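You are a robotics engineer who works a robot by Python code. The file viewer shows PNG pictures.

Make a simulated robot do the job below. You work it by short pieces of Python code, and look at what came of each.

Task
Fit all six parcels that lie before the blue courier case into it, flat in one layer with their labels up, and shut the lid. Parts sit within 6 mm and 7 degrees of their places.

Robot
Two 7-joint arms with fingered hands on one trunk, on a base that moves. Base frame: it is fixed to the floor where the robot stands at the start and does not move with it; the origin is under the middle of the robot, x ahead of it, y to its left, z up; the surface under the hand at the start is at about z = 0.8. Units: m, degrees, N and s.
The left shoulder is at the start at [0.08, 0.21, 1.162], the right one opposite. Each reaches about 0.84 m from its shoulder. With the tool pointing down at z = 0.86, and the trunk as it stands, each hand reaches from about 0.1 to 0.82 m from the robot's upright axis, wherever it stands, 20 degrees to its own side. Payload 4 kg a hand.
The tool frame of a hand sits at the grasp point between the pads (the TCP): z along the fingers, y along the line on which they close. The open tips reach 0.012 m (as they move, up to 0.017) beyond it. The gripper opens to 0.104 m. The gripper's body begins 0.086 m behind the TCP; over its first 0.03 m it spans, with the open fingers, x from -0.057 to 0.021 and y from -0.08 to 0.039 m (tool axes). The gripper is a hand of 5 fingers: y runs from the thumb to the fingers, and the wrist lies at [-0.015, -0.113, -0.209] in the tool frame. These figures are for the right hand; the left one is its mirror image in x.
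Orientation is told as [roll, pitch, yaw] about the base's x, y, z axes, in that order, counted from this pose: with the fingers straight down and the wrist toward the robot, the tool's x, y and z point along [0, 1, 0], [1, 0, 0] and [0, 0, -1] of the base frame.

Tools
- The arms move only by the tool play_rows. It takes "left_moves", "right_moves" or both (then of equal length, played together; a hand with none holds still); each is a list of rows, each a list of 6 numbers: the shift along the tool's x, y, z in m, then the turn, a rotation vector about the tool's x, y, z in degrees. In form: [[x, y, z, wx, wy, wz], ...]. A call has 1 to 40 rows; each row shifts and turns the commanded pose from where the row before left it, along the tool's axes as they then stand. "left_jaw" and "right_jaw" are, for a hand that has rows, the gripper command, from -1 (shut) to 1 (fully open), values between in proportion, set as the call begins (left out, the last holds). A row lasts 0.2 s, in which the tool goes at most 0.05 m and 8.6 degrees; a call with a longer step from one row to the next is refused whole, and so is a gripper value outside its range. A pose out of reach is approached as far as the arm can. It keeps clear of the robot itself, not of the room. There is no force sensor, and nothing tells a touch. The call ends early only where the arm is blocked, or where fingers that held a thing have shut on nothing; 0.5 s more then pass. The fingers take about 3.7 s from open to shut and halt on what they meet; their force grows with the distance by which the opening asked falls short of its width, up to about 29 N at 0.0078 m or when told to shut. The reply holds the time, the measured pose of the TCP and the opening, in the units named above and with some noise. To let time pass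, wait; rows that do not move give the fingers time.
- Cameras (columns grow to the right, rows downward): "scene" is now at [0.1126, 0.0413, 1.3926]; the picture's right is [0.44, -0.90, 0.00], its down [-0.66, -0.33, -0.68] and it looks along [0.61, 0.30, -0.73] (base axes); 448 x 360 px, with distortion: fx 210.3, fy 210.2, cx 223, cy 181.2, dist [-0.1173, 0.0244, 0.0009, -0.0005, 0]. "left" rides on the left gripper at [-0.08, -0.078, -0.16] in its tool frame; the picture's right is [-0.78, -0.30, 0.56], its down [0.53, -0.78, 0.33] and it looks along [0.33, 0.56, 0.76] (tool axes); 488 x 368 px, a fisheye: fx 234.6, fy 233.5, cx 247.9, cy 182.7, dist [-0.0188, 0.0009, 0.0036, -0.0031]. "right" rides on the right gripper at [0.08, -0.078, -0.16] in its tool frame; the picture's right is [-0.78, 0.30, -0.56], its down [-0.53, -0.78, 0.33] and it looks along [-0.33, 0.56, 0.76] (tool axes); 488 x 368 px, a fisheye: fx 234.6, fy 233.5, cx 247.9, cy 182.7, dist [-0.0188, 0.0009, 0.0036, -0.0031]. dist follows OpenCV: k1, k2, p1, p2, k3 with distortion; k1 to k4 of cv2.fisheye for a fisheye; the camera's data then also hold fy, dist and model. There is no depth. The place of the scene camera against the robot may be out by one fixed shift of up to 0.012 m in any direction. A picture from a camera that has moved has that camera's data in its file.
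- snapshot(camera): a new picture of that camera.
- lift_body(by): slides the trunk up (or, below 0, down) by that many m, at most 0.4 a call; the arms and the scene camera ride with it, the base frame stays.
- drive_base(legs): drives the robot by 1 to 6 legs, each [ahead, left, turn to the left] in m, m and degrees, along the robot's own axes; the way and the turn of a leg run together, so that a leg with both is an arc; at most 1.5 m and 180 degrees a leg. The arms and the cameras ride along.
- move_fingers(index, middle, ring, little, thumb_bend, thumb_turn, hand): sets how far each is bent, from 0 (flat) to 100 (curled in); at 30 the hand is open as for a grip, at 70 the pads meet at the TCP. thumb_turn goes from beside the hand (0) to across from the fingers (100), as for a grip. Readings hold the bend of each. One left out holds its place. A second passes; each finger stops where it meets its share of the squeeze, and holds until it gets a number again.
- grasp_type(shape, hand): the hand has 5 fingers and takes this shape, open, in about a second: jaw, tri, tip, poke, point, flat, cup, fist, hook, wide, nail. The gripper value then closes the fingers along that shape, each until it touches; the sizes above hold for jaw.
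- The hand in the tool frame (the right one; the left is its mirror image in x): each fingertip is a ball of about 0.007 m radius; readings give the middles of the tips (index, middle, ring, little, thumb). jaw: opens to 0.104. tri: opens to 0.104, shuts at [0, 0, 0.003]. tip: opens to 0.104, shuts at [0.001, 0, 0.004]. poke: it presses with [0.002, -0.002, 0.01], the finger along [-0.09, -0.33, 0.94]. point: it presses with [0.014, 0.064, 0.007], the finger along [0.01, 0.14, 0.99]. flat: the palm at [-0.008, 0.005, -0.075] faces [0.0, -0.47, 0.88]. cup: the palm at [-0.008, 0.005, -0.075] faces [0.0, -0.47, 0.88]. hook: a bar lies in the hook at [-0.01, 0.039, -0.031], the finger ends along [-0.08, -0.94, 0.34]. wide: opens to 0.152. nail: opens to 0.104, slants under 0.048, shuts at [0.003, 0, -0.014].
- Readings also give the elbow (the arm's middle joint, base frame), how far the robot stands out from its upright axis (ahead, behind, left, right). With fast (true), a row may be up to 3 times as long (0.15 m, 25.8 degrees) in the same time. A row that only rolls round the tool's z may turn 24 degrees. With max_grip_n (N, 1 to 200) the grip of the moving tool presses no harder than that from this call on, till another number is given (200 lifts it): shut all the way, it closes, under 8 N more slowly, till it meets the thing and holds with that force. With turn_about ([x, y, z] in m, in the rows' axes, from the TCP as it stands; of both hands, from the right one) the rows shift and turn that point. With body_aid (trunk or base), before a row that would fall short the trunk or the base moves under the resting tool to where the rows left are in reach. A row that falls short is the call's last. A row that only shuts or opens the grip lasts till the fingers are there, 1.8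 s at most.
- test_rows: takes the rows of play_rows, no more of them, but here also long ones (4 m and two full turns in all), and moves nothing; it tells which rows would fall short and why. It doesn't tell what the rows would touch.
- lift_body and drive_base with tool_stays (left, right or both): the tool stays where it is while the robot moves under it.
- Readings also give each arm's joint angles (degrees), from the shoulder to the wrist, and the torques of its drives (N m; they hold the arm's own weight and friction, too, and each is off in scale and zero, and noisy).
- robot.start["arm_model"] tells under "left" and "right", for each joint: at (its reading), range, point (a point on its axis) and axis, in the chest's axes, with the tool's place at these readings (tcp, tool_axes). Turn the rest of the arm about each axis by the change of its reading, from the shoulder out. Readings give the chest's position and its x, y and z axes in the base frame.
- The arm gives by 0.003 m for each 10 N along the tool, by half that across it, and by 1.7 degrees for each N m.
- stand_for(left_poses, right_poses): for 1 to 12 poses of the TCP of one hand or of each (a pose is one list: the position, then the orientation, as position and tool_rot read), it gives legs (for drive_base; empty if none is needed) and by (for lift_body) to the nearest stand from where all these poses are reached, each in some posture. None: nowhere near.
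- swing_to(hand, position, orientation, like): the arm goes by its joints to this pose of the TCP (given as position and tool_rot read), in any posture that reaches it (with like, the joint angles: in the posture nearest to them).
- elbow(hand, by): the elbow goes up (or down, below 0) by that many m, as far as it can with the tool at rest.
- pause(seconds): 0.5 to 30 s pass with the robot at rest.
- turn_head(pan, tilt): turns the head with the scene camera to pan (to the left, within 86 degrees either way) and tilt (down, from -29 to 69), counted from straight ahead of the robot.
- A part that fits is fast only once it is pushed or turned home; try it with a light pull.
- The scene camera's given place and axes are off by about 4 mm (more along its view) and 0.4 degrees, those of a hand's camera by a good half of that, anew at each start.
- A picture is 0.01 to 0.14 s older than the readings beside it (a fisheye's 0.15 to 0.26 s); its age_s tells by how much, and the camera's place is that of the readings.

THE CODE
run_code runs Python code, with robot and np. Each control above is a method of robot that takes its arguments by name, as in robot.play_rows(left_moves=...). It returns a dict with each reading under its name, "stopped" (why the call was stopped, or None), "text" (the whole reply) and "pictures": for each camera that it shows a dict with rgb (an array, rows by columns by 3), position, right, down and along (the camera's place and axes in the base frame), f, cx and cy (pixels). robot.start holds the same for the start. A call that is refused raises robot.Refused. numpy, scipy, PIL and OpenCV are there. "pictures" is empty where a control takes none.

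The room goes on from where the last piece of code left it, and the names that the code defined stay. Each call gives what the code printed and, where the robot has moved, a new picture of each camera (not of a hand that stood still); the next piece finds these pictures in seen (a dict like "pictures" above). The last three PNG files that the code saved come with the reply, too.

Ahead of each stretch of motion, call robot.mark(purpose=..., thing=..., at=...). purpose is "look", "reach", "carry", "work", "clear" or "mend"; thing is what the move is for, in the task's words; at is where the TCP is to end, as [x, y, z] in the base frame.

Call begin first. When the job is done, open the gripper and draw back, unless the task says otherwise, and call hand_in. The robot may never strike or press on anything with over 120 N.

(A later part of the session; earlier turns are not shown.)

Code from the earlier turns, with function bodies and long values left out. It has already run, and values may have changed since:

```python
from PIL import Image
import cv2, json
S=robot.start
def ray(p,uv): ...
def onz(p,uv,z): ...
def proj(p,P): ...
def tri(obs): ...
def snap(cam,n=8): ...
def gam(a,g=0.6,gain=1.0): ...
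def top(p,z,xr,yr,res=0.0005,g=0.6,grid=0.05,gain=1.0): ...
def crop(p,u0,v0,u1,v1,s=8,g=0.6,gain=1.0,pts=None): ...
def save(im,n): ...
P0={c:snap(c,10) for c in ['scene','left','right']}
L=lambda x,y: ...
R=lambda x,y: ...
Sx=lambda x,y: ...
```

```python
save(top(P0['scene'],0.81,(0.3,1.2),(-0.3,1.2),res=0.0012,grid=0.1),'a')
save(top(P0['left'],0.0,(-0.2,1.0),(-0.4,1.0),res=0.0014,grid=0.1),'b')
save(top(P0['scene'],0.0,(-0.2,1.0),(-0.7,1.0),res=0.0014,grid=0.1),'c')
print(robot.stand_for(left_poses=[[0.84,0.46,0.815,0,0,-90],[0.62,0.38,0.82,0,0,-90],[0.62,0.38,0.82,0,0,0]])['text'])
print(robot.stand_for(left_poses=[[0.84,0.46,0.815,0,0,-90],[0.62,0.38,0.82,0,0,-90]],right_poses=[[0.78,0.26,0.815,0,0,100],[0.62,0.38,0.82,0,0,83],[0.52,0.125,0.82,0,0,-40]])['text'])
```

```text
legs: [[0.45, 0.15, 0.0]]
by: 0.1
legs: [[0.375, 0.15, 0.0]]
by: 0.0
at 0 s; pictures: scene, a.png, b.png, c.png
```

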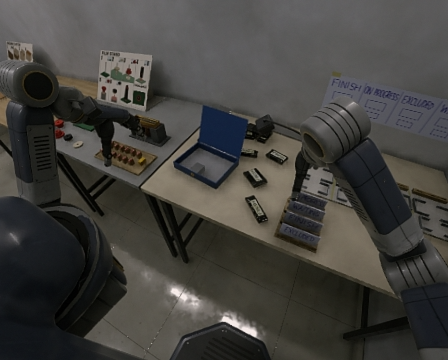

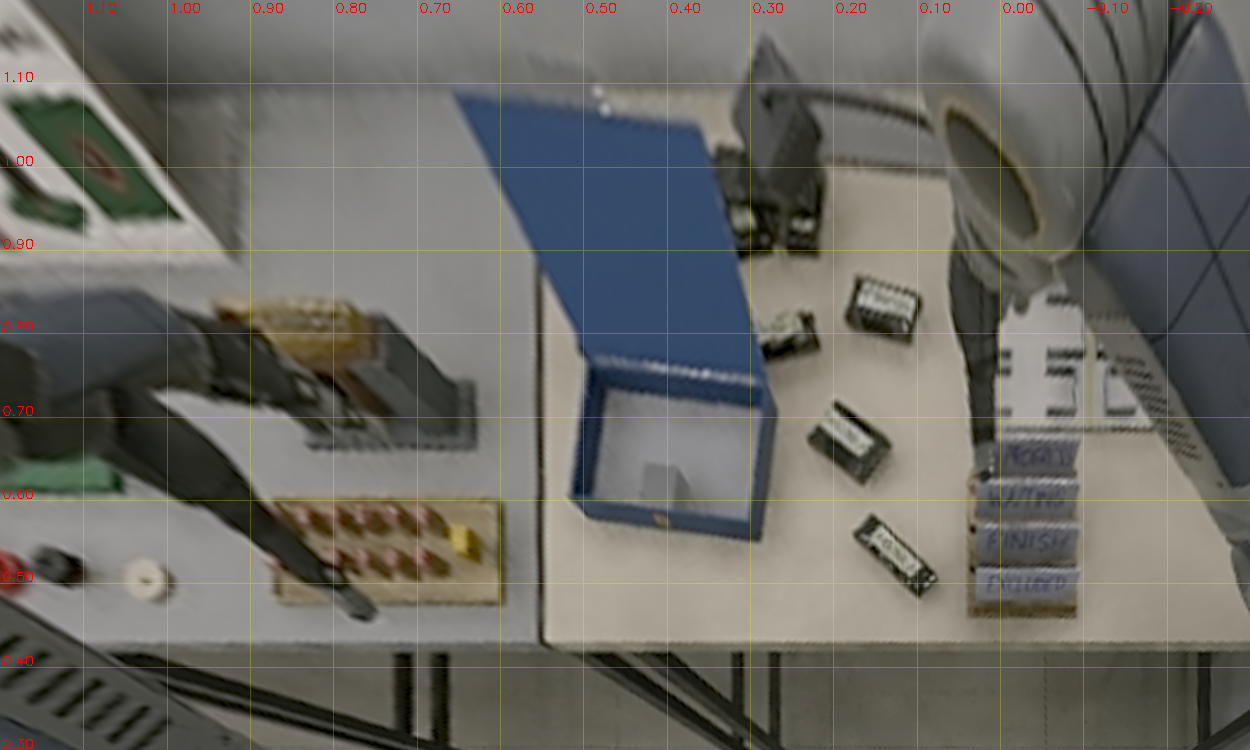

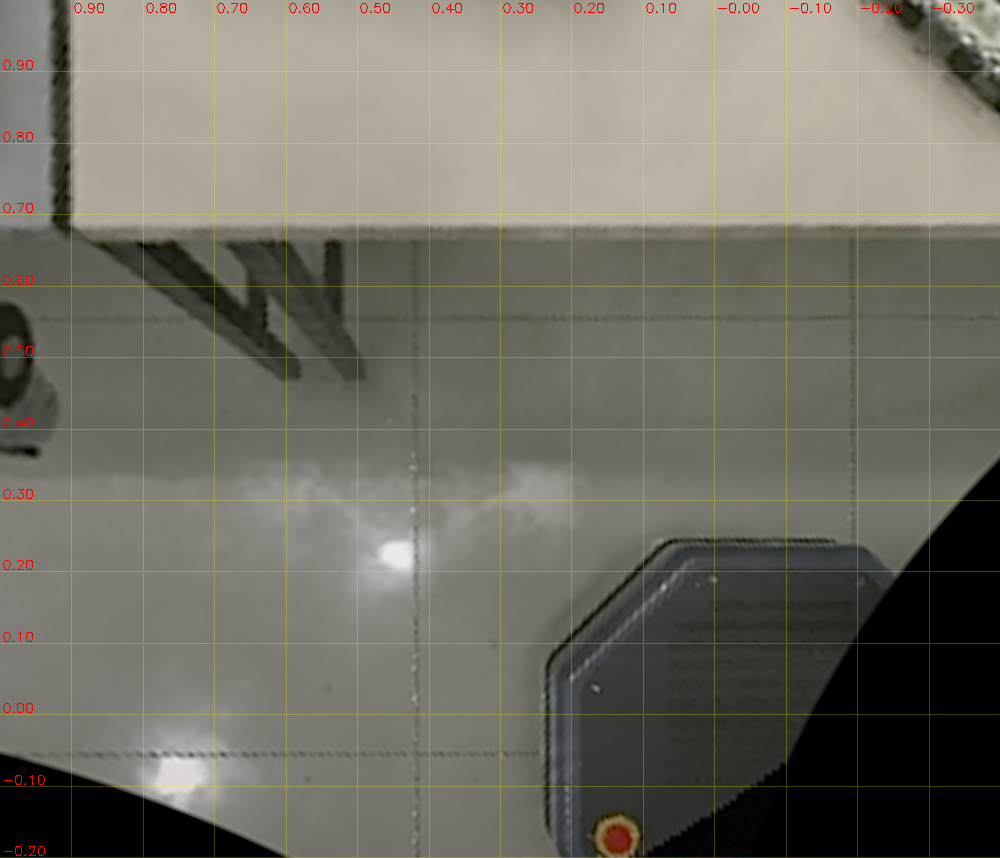

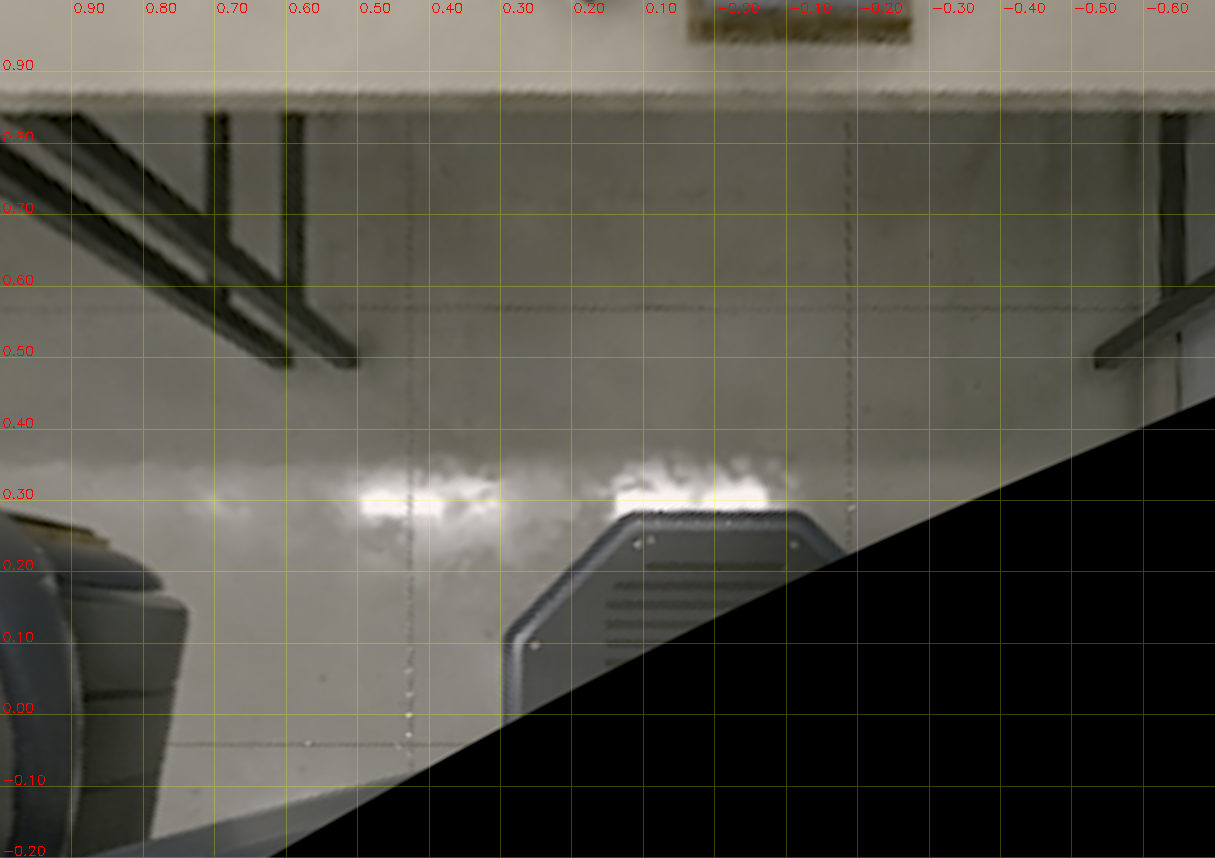

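```python
from scipy.spatial.transform import Rotation as Rot, Slerp
from scipy.optimize import least_squares
R0=np.array([[0,1,0],[1,0,0],[0,0,-1.]]).T
def RR(rpy): return Rot.from_euler('xyz',rpy,degrees=True).as_matrix()@R0
def RPY(Rm): return Rot.from_matrix(Rm@R0.T).as_euler('xyz',degrees=True)
AM=S['arm_model']
def rod(a,t):
    K=np.array([[0,-a[2],a[1]],[a[2],0,-a[0]],[-a[1],a[0],0]]);return np.eye(3)+np.sin(t)*K+(1-np.cos(t))*K@K
def fk(h,q):
    m=AM[h];Rm=np.eye(3);t=np.zeros(3);pts=[];axs=[]
    for i in range(7):
        a=np.array(m['axis'][i]);a=a/np.linalg.norm(a);p=np.array(m['point'][i])
        pts.append(Rm@p+t);axs.append(Rm@a)
        Ri=rod(a,np.radians(q[i]-m['at'][i]));t=t+Rm@(p-Ri@p);Rm=Rm@Ri
    return Rm@np.array(m['tcp'])+t,Rm@np.array(m['tool_axes']).T,np.array(pts),np.array(axs)
def ik(h,P,Rm,stand,q0,margin=3,it=80):
    bx,by,hd,lift=stand;Rb=Rot.from_euler('z',hd,degrees=True).as_matrix();c=np.array([bx,by,1.161+lift])
    Pc=Rb.T@(np.array(P)-c);Rc=Rb.T@Rm;rg=np.array(AM[h]['range']);q=np.array(q0,float)
    lo=rg[:,0]+margin;hi=rg[:,1]-margin;q=np.clip(q,lo,hi)
    for i in range(it):
        p,r,pts,axs=fk(h,q)
        e=np.r_[Pc-p,0.3*Rot.from_matrix(Rc@r.T).as_rotvec()]
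        if np.linalg.norm(e)<5e-4: break
        J=np.r_[np.cross(axs,p-pts).T,0.3*axs.T]
        for _ in range(2):
            dq=np.degrees(J.T@np.linalg.solve(J@J.T+1e-4*np.eye(6),e))
            bl=((q<=lo)&(dq<0))|((q>=hi)&(dq>0))
            if not bl.any():break
            J[:,bl]=0
        dq*=min(1,20/(abs(dq).max()+1e-9));q=np.clip(q+dq,lo,hi)
    return q,np.linalg.norm(e),pts@Rb.T+c
Q0={'left':[30,70,-20,70,40,-90,0],'right':[30,70,-20,70,40,-90,0]}
for stand in [(0.33,0.2,0,0.15),(0.33,0.2,0,0.28),(0.33,0.2,20,0.2)]:
  print(stand)
  for h in ['left','right']:
    for n,P in dict(F=(0.84,0.46,0.815),D=(0.78,0.26,0.815),C=(0.8,0.13,0.815),A=(0.52,0.125,0.815),case=(0.63,0.38,0.82)).items():
        s=''
        for yaw in range(-180,181,15):
            q0=list(Q0[h]);
            e=min(ik(h,P,RR([0,0,yaw]),stand,q,it=40)[1] for q in [q0,[0,70,-60,70,-40,-90,90],[60,70,20,70,100,-90,-90]])
            s+=('#' if e<1e-3 else '.') if yaw else ('0' if e<1e-3 else 'o')
        print(' ',h.ljust(5),n.ljust(4),s)
```

```text
(0.33, 0.2, 0, 0.15)
  left  F    ....########0##########..
  left  D    ############0############
  left  C    ....########0#####.......
  left  A    ############0######.#####
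  left  case ############0############
  right F    ............o............
  right D    ......######0#########...
  right C    ...#########0###########.
  right A    ############0############
  right case #......#####0############
(0.33, 0.2, 0, 0.28)
  left  F    ........####0######......
  left  D    .....#######0#####.......
  left  C    .......#####0#...........
  left  A    ############0######..####
  left  case ############0############
  right F    ............o............
  right D    ..........##0######......
  right C    .......#####0######......
  right A    ############0############
  right case ...........#0########....
(0.33, 0.2, 20, 0.2)
  left  F    ........####0#####.......
  left  D    ......######0#####.......
  left  C    .......#####0##..........
  left  A    ############0########..##
  left  case ############0############
  right F    ............0#####.......
  right D    ##..########0############
  right C    ############0############
  right A    ############0########..##
  right case ####..######0############
at 0 s; pictures: none, as the robot has not moved
```

```python
robot.mark(purpose="reach",thing="parcels and blue courier case",at=[0.824,0.222,1.126])
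r=robot.lift_body(by=0.1); print(r['stopped'],r['right_position'])
r=robot.drive_base(legs=[[0.33,0.2,0]]); print(r['text'])
```

```text
None [0.4942, 0.0222, 1.1254]
clock: 4.7
left_position: [0.6935, 0.6385, 1.1666]
left_tool_rot: [-0.2, 0.2, 0.2]
left_grip_width: 0.1035
left_shape: jaw
left_bend: [30.0, 30.0, 30.0, 30.0, 30.0, 97.0]
left_fingertips: [[-0.006, 0.0578, 0.0026], [0.0116, 0.0589, 0.0047], [0.0273, 0.0599, 0.0002], [0.0433, 0.0569, -0.0185], [-0.0002, -0.0594, 0.0024]]
left_joint angles: [80.1, 62.6, -28.9, 109.2, 68.2, -115.4, -0.4]
left_joint torques: [-0.75, 9.91, 3.15, 2.12, 0.28, 0.62, -0.13]
left_elbow: [0.4454, 0.6667, 1.1095]
right_position: [0.8237, 0.2255, 1.1262]
right_tool_rot: [-0.2, 0.2, 0.1]
right_grip_width: 0.1039
right_shape: jaw
right_bend: [30.0, 30.0, 30.0, 30.0, 30.0, 97.0]
right_fingertips: [[0.0057, 0.0579, 0.0031], [-0.0108, 0.0599, 0.0039], [-0.0284, 0.0588, 0.0], [-0.0423, 0.0576, -0.0189], [-0.0008, -0.0585, 0.0018]]
right_joint angles: [-1.5, 68.2, -48.8, 95.2, 24.8, -115.4, 56.4]
right_joint torques: [1.18, 12.48, 3.76, 2.05, -0.46, 0.4, 0.0]
right_elbow: [0.6855, -0.0179, 1.1379]
trunk travel left (down, up): [-0.637, 0.203]
robot x, y, heading: [0.3279, 0.2011, 0.2]
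stands out: [0.57, 0.27, 0.537, 0.282]
chest position: [0.3343, 0.2031, 1.2608]
chest axes: [[1.0, 0.0034, -0.0029], [-0.0034, 1.0, -0.0019], [0.0029, 0.0019, 1.0]]
head pan, tilt: [26.4, 47.1]
at 5 s; pictures: scene, right, left
```

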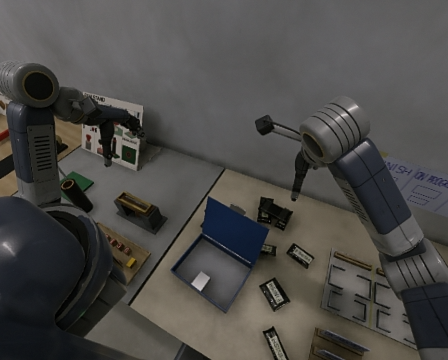

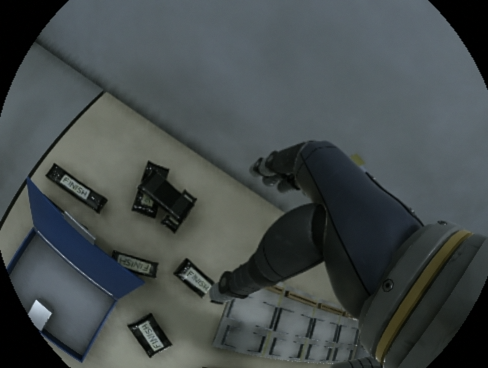

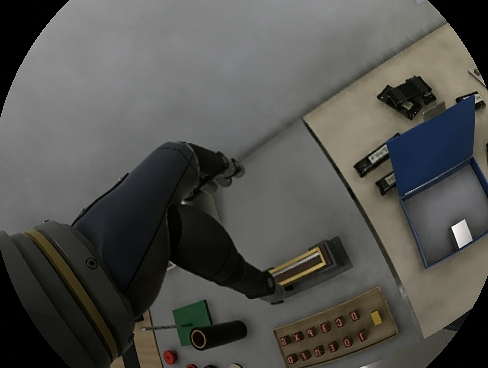

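```python
P1={c:snap(c,10) for c in ['scene','left','right']}
for c in P1: save(top(P1[c],0.823,(0.45,1.0),(0.03,0.6),res=0.0005),'t_'+c)
```

```text
at 5 s; pictures: t_scene.png, t_left.png, t_right.png
```

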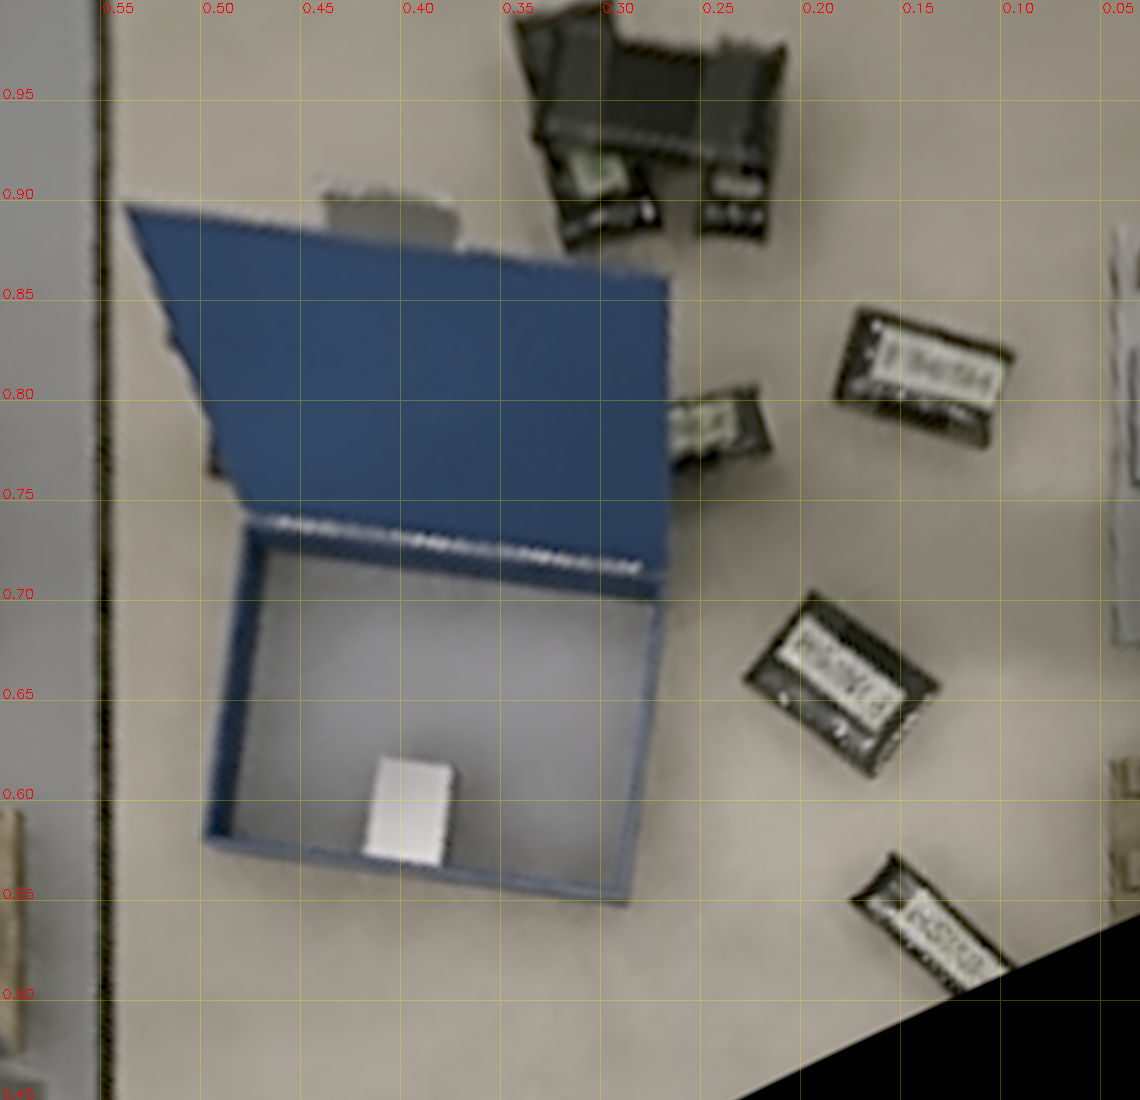

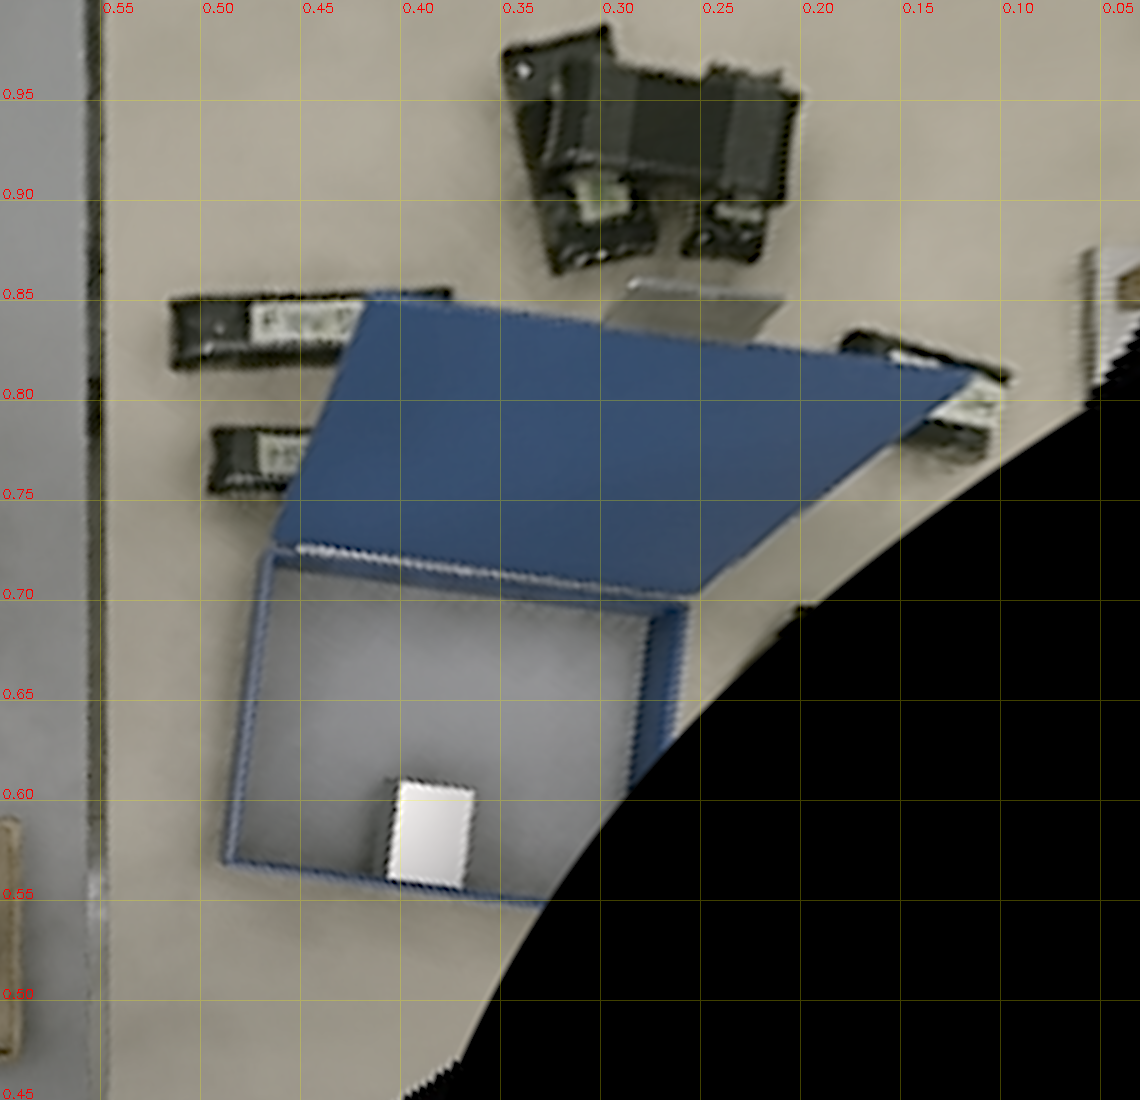

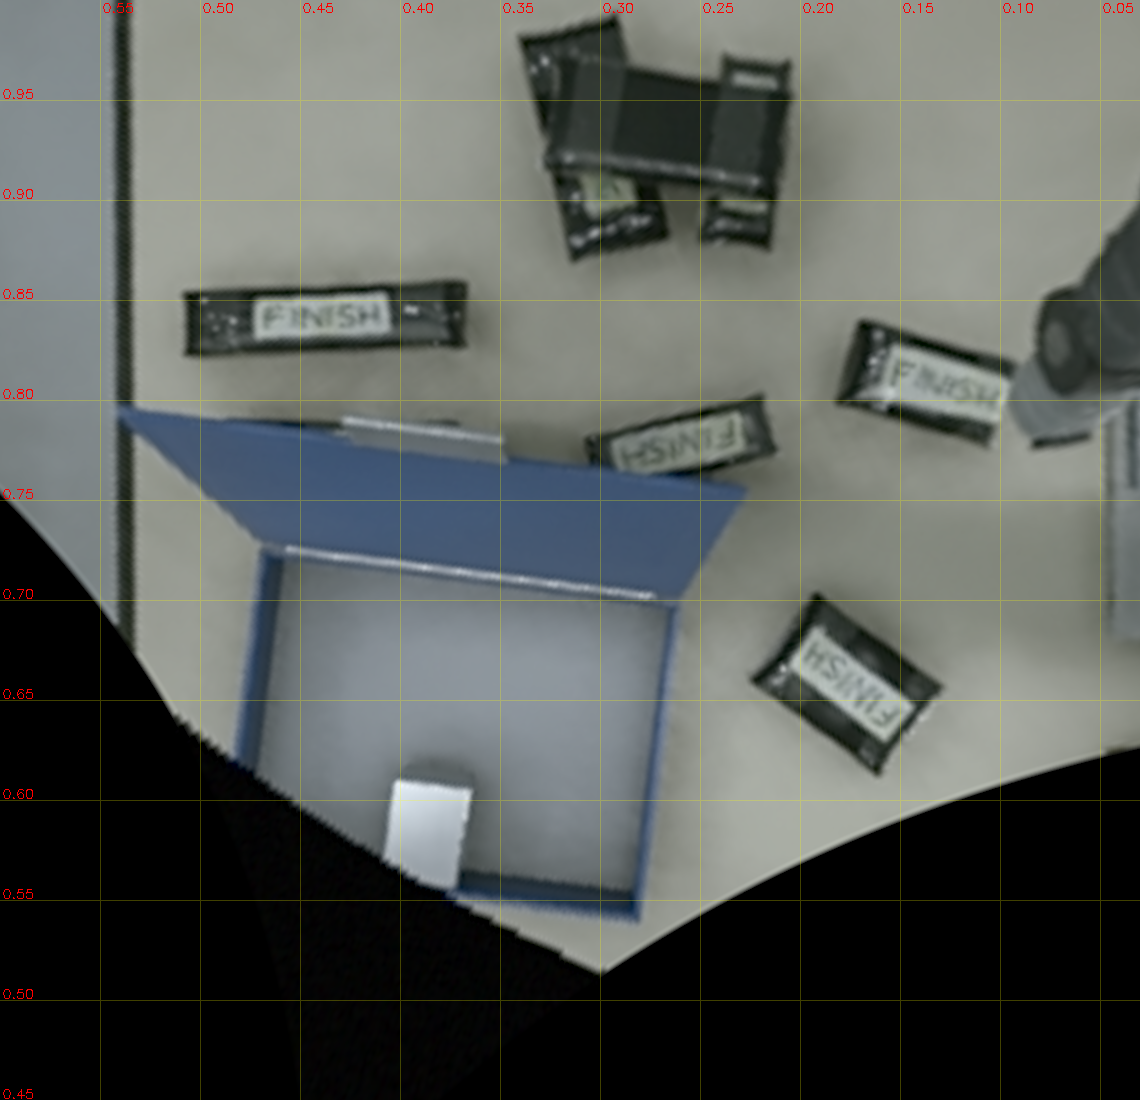

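```python
def toolpts(r,h,pts):
    return np.array(r[h+'_position'])+np.array(pts)@RR(r[h+'_tool_rot']).T
pp=[[x] for x in toolpts(r,'right',r['right_fingertips']+[[0.08,-0.078,-0.16],[-0.015,-0.113,-0.209]])]
pl=[[x] for x in toolpts(r,'left',r['left_fingertips']+[[-0.08,-0.078,-0.16],[0.015,-0.113,-0.209]])]
save(np.hstack([crop(P1['scene'],0,55,160,215,s=5,pts=pl),crop(P1['scene'],240,55,380,215,s=5,pts=pp)]),'a')
save(crop(P1['right'],190,120,420,320,s=5,pts=pp),'b')
save(crop(P1['left'],340,60,488,280,s=5),'c')
```

```text
at 5 s; pictures: a.png, b.png, c.png
```

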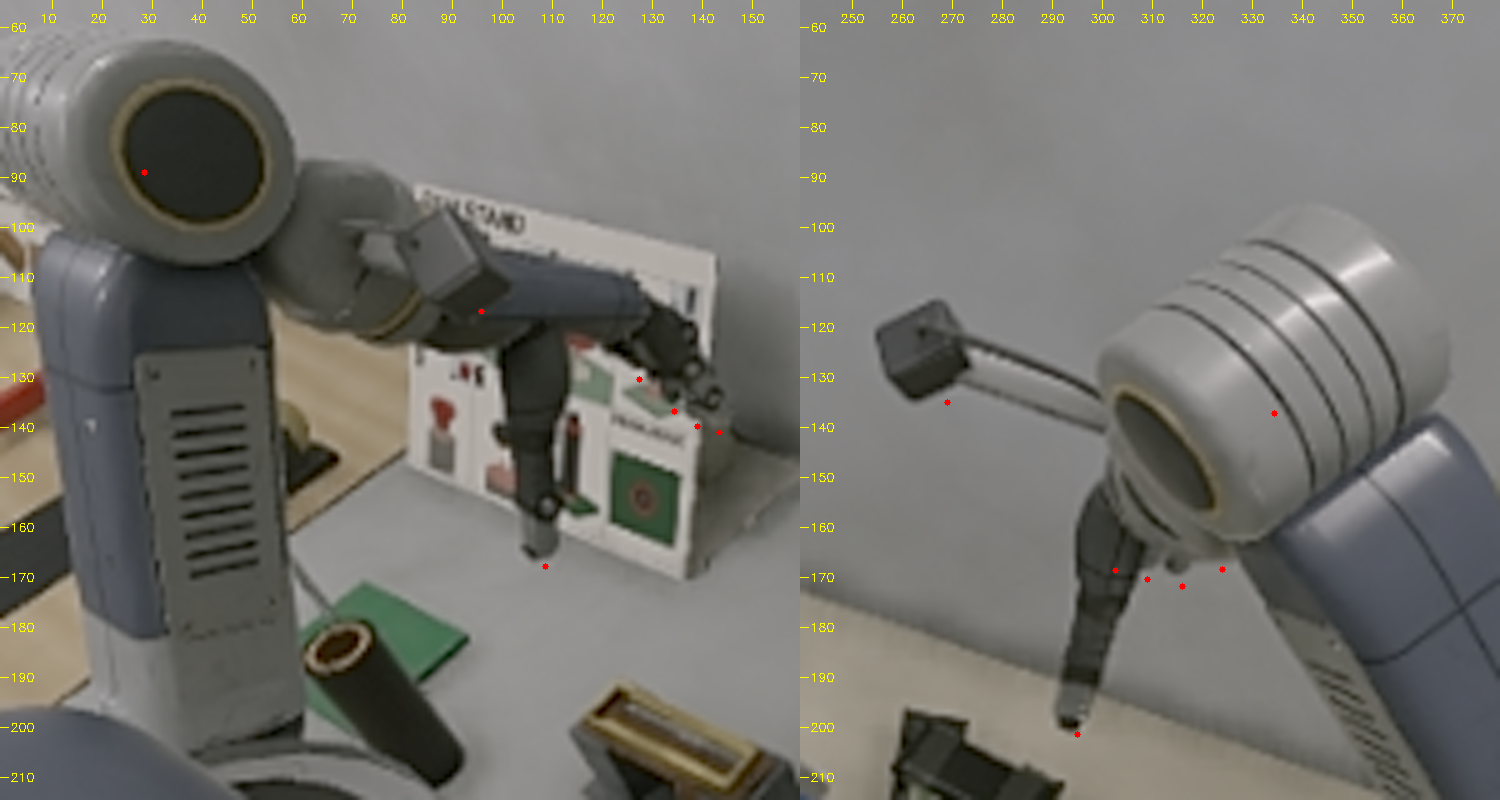

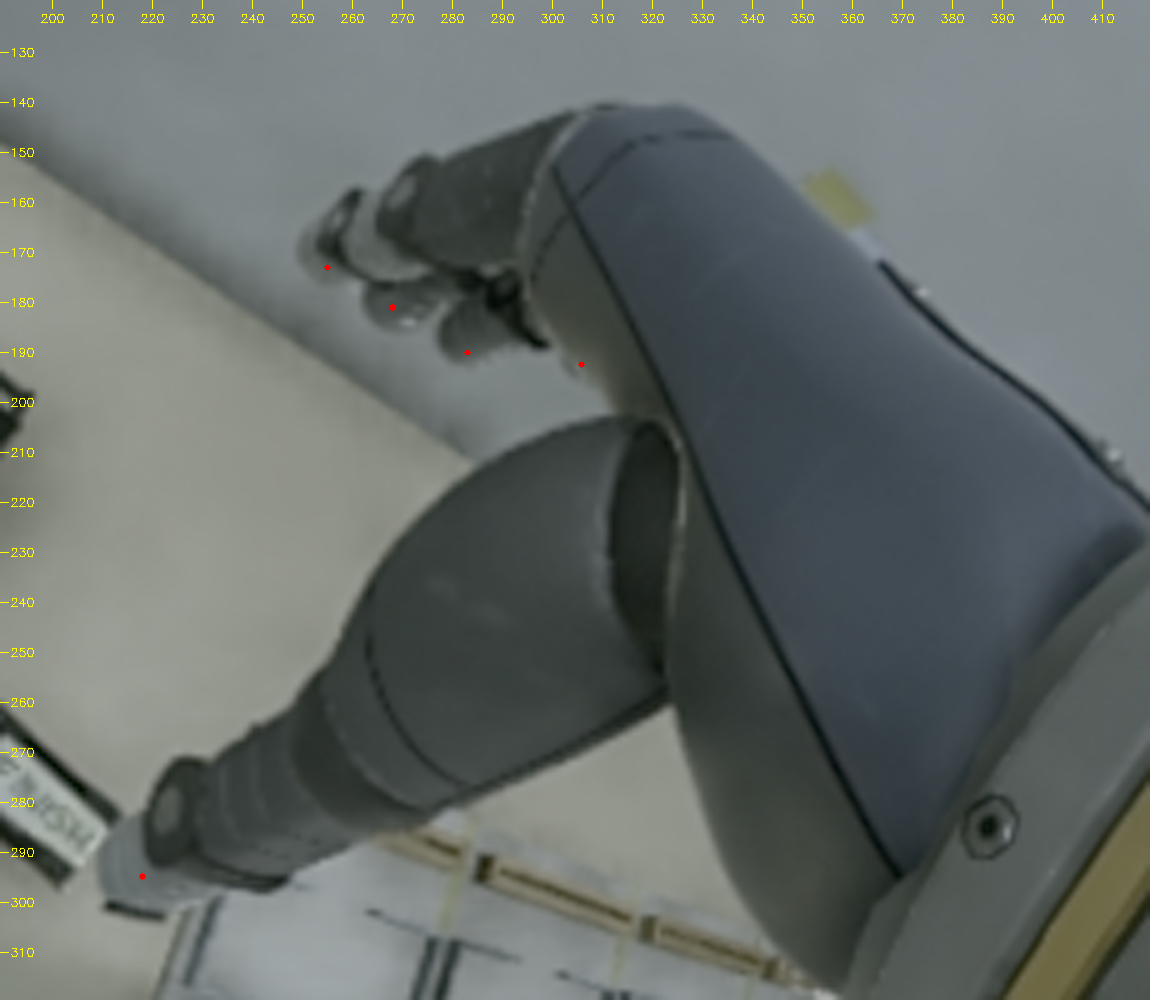

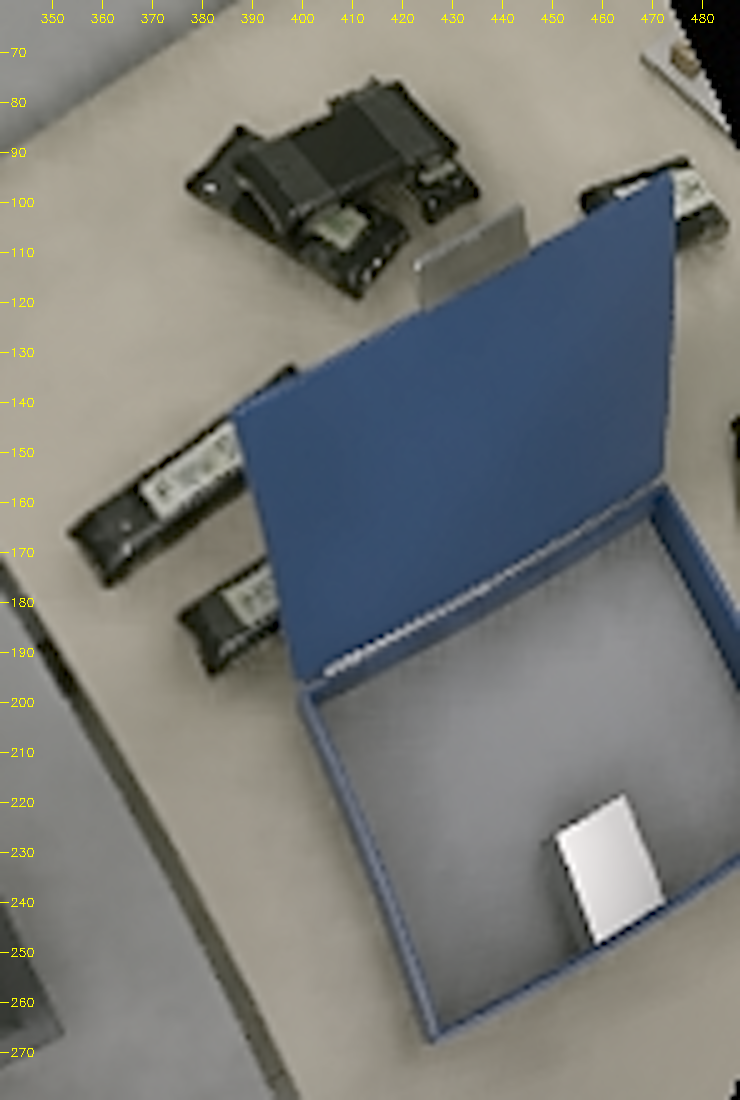

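```python
from scipy.ndimage import map_coordinates
def Rz(d): return Rot.from_euler('z',d,degrees=True).as_matrix()
def Ry(d): return Rot.from_euler('y',d,degrees=True).as_matrix()
def Rx(d): return Rot.from_euler('x',d,degrees=True).as_matrix()
# case frame: origin inner near-right corner, x=v (to the hinge), y=u (to the left)
M=dict(x0=0.5470,y0=0.2857,th=-7.4,H=0.146,W=0.198,t=0.004,zt=0.835,zf=0.805,z0=0.801,bu0=0.087,bu1=0.124,bv=0.047,bz=0.834,la=20.,ll=0.157,lo=0.002)
PAR=dict(A=[0.521,0.123,42.,0.105,0.031],B=[0.658,0.177,53.,0.080,0.054],C=[0.806,0.137,75.,0.08,0.044],D=[0.777,0.26,103.,0.09,0.03],E=[0.772,0.432,90.,0.119,0.032],F=[0.838,0.44,92.,0.141,0.032])
for k,v in PAR.items():
    for n,x in zip('xyaLW',v): M[k+n]=x
M['ph']=0.022
def cw(vuz,m=None):
    m=m or M; return np.array(vuz,float)@Rz(m['th']).T+[m['x0'],m['y0'],0]
def wc(P,m=None):
    m=m or M; return (np.array(P,float)-[m['x0'],m['y0'],0])@Rz(m['th'])
def case_boxes(m):
    Rc=Rz(m['th']);H,W,t=m['H'],m['W'],m['t'];B=[];o=np.array([m['x0'],m['y0'],0])
    def add(lo,hi,c): lo=np.array(lo);hi=np.array(hi);B.append((Rc@(lo+hi)/2+o,Rc,(hi-lo)/2,c))
    add([-t,-t,m['z0']],[0,W+t,m['zt']],1);add([H,-t,m['z0']],[H+t,W+t,m['zt']],1)
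    add([-t,-t,m['z0']],[H+t,0,m['zt']],1);add([-t,W,m['z0']],[H+t,W+t,m['zt']],1)
    add([0,0,m['z0']],[H,W,m['zf']],2);add([0,m['bu0'],m['zf']],[m['bv'],m['bu1'],m['bz']-.0005],2)
    add([0,m['bu0'],m['bz']-.0005],[m['bv'],m['bu1'],m['bz']],3)
    Rl=Rc@Ry(m['la']);B.append((Rc@np.array([H+t+m['lo'],W/2,m['zt']+.002])+o+Rl@[0,0,m['ll']/2],Rl,np.array([.0015,W/2+t,m['ll']/2]),1))
    return B
def boxes(m,keys='ABCDEF'):
    B=case_boxes(m)
    for k in keys: B.append((np.array([m[k+'x'],m[k+'y'],m['z0']+m['ph']/2]),Rz(m[k+'a']),np.array([m[k+'L']/2,m[k+'W']/2,m['ph']/2-.003]),4))
    return B
def cast(p,uv,B):
    d=ray(p,uv);best=np.full(len(d),9.);cl=np.zeros(len(d),int)
    for c,Rm,h,k in B:
        o=(p['position']-c)@Rm;dd=d@Rm;dd[abs(dd)<1e-9]=1e-9
        t1=(-h-o)/dd;t2=(h-o)/dd;tn=np.minimum(t1,t2).max(1);tf=np.maximum(t1,t2).min(1)
        ok=(tn<tf)&(tn>0)&(tn<best);best[ok]=tn[ok];cl[ok]=k
    return cl
EDG=[]
for ax in range(3):
    for s1 in(-1,1):
        for s2 in(-1,1):
            a=np.insert([s1,s2],ax,-1.).astype(float);b=np.insert([s1,s2],ax,1.).astype(float);EDG.append((ax,a,b))
def polys(B): return [[c+Rm@(a*h),c+Rm@(b*h)] for c,Rm,h,k in B for ax,a,b in EDG]
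def corr(p,c):
    A=np.array([p['right'],p['down'],p['along']]).T;U,_,Vt=np.linalg.svd(A);A=U@Vt
    q=dict(p);q['position']=p['position']+A@c[:3];A=A@Rot.from_rotvec(np.radians(c[3:])).as_matrix()
    q['right'],q['down'],q['along']=A.T;return q
def measure(p,B,w=2.5,step=0.005):
    bi=[];lc=[];X=[];T=[]
    for i,(c,Rm,h,k) in enumerate(B):
        for ax,a,b in EDG:
            n=int(2*h[ax]/step)
            for s in (np.arange(n)+.5)/max(n,1):
                l=a+(b-a)*s;bi.append(i);lc.append(l);X.append(c+Rm@(l*h));T.append(Rm[:,ax])
    bi=np.array(bi);lc=np.array(lc);X=np.array(X);T=np.array(T)
    uv=proj(p,X);t=proj(p,X+T*1e-4)-uv;t/=np.linalg.norm(t,axis=1,keepdims=True);n=np.stack([-t[:,1],t[:,0]],1)
    Hh,Ww=p['rgb'].shape[:2]
    ok=(uv[:,0]>5)&(uv[:,0]<Ww-5)&(uv[:,1]>5)&(uv[:,1]<Hh-5)&(np.hypot(uv[:,0]-p['cx'],uv[:,1]-p['cy'])<246)&((X-p['position'])@p['along']>0.02)
    bi,lc,uv,n=bi[ok],lc[ok],uv[ok],n[ok]
    if not len(bi): return bi,lc,uv,n
    cs=[cast(p,uv+n*s,B) for s in(-w,-.1,.1,w)]
    ok=(cs[0]==cs[1])&(cs[2]==cs[3])&(cs[1]!=cs[2])
    ca,cb=cs[0][ok],cs[3][ok];bi,lc,uv,n=bi[ok],lc[ok],uv[ok],n[ok]
    ss=np.linspace(-w,w,21);q=uv[:,None]+n[:,None]*ss[None,:,None]
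    pr=np.stack([map_coordinates(p['rgb'][...,k].astype(float),[q[...,1],q[...,0]],order=1) for k in range(3)],-1)
    a=pr[:,:2].mean(1);b=pr[:,-2:].mean(1);d=b-a
    f=((pr-a[:,None])*d[:,None]).sum(-1)/((d*d).sum(-1)[:,None]+1e-9)
    blue=lambda c:(c[:,2]>1.55*c[:,0]+2)
    ok=(np.linalg.norm(d,axis=1)>25)&(blue(a)==(ca==1))&(blue(b)==(cb==1))&((ca!=4)|(a.mean(1)<0.5*b.mean(1)))&((cb!=4)|(b.mean(1)<0.5*a.mean(1)))
    j=np.clip(np.argmax(f>.5,1),1,20);ii=np.arange(len(f));s=ss[j-1]+(ss[1]-ss[0])*(.5-f[ii,j-1])/(f[ii,j]-f[ii,j-1]+1e-9)
    ok&=abs(s)<w*.8
    return bi[ok],lc[ok],(uv+n*s[:,None])[ok],n[ok]
CC={c:np.zeros(6) for c in['left','right','scene']}
A_=np.array([P0['scene'][k] for k in('right','down','along')]);CC['scene'][:3]=A_@np.array([-0.001,-0.001,-0.012])
def fit(views,keys,bf,m,cams=True,w=2.5,sig=None,verbose=True):
    cams=sorted({c for c,p in views}) if cams else []
    obs=[measure(corr(corr(p,CC[c]),p.get('own',np.zeros(6))),bf(m,p),w) for c,p in views]
    x0=np.r_[[m[k] for k in keys],np.concatenate([CC[c] for c in cams]+[p.get('own',np.zeros(6)) for c,p in views]) if cams else []]
    def un(x):
        mm=dict(m);mm.update(zip(keys,x));cc=dict(CC);n=len(keys)
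        for i,c in enumerate(cams): cc[c]=x[n+6*i:n+6*i+6]
        n+=6*len(cams)
        return mm,cc,[x[n+6*i:n+6*i+6] if cams else views[i][1].get('own',np.zeros(6)) for i in range(len(views))]
    def res(x):
        mm,cc,ow=un(x);r=[]
        for (c,p),(bi,lc,uv,n),o in zip(views,obs,ow):
            if not len(bi): continue
            B=bf(mm,p);Cn=np.array([b[0] for b in B]);Rn=np.array([b[1] for b in B]);Hn=np.array([b[2] for b in B])
            X=Cn[bi]+np.einsum('nij,nj->ni',Rn[bi],lc*Hn[bi])
            e=((proj(corr(corr(p,cc[c]),o),X)-uv)*n).sum(1)/0.4; r.append(np.sign(e)*np.sqrt(np.log1p(e*e)))
        for c in cams: r.append(cc[c]/(np.array([.008]*3+[.3]*3) if c=='scene' else np.array([.0015]*3+[.15]*3)))
        if cams:
            for o in ow: r.append(o/np.array([.0004]*3+[.06]*3))
        r.append((x[:len(keys)]-x0[:len(keys)])/np.array([3. if (k in('th','la') or k[1:] in('a','p','r')) else .003 for k in keys]))
        return np.concatenate(r)
    s=least_squares(res,x0,x_scale='jac',max_nfev=12)
    mm,cc,ow=un(s.x)
    if cams:
        CC.update(cc)
        for (c,p),o in zip(views,ow): p['own']=o
    if verbose: print([len(o[0]) for o in obs],round(s.cost,1))
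    return mm
V=[(c,P[c]) for P in(P0,P1) for c in P]
import time;t0=time.time()
ks=[k for k in M if k!='ph']
for w in(3.5,2.5,2,2): M=fit(V,ks,lambda m,p:boxes(m),M,w=w)
print({k:round(float(v),4) for k,v in M.items()},CC,time.time()-t0)
def cp(c,p): return corr(corr(p,CC[c]),p.get('own',np.zeros(6)))
save(crop(cp('left',P1['left']),340,60,488,280,s=5,pts=polys(boxes(M))),'a')
save(crop(cp('right',P1['right']),0,150,230,368,s=5,pts=polys(boxes(M))),'b')
save(crop(cp('right',P0['right']),0,0,230,250,s=5,pts=polys(boxes(M))),'c')
```

```text
[473, 555, 377, 329, 265, 311] 480.7
[503, 550, 349, 404, 283, 411] 467.3
[440, 529, 415, 413, 293, 437] 416.6
[436, 523, 362, 409, 304, 434] 396.8
{'x0': 0.545, 'y0': 0.2855, 'th': -7.4863, 'H': 0.1511, 'W': 0.2009, 't': 0.0033, 'zt': 0.8325, 'zf': 0.8047, 'z0': 0.7978, 'bu0': 0.0882, 'bu1': 0.1247, 'bv': 0.0496, 'bz': 0.8321, 'la': 18.3864, 'll': 0.1569, 'lo': 0.0039, 'Ax': 0.5198, 'Ay': 0.1196, 'Aa': 47.1167, 'AL': 0.1048, 'AW': 0.0313, 'Bx': 0.6539, 'By': 0.1742, 'Ba': 53.213, 'BL': 0.0784, 'BW': 0.0553, 'Cx': 0.8086, 'Cy': 0.1343, 'Ca': 73.953, 'CL': 0.0796, 'CW': 0.0434, 'Dx': 0.7761, 'Dy': 0.2602, 'Da': 103.4263, 'DL': 0.0947, 'DW': 0.0315, 'Ex': 0.7739, 'Ey': 0.4326, 'Ea': 88.6132, 'EL': 0.1193, 'EW': 0.0298, 'Fx': 0.8419, 'Fy': 0.4416, 'Fa': 92.1515, 'FL': 0.1423, 'FW': 0.0319, 'ph': 0.022} {'left': array([ 0.0005, -0.0002,  0.0009, -0.0491, -0.0074, -0.0234]), 'right': array([ 0.0007, -0.0003, -0.0009, -0.1738, -0.1189,  0.0002]), 'scene': array([ 0.0023,  0.0058, -0.0009, -0.3908, -0.1395,  0.027 ])} 7.785234689712524
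at 5 s; pictures: a.png, b.png, c.png
```

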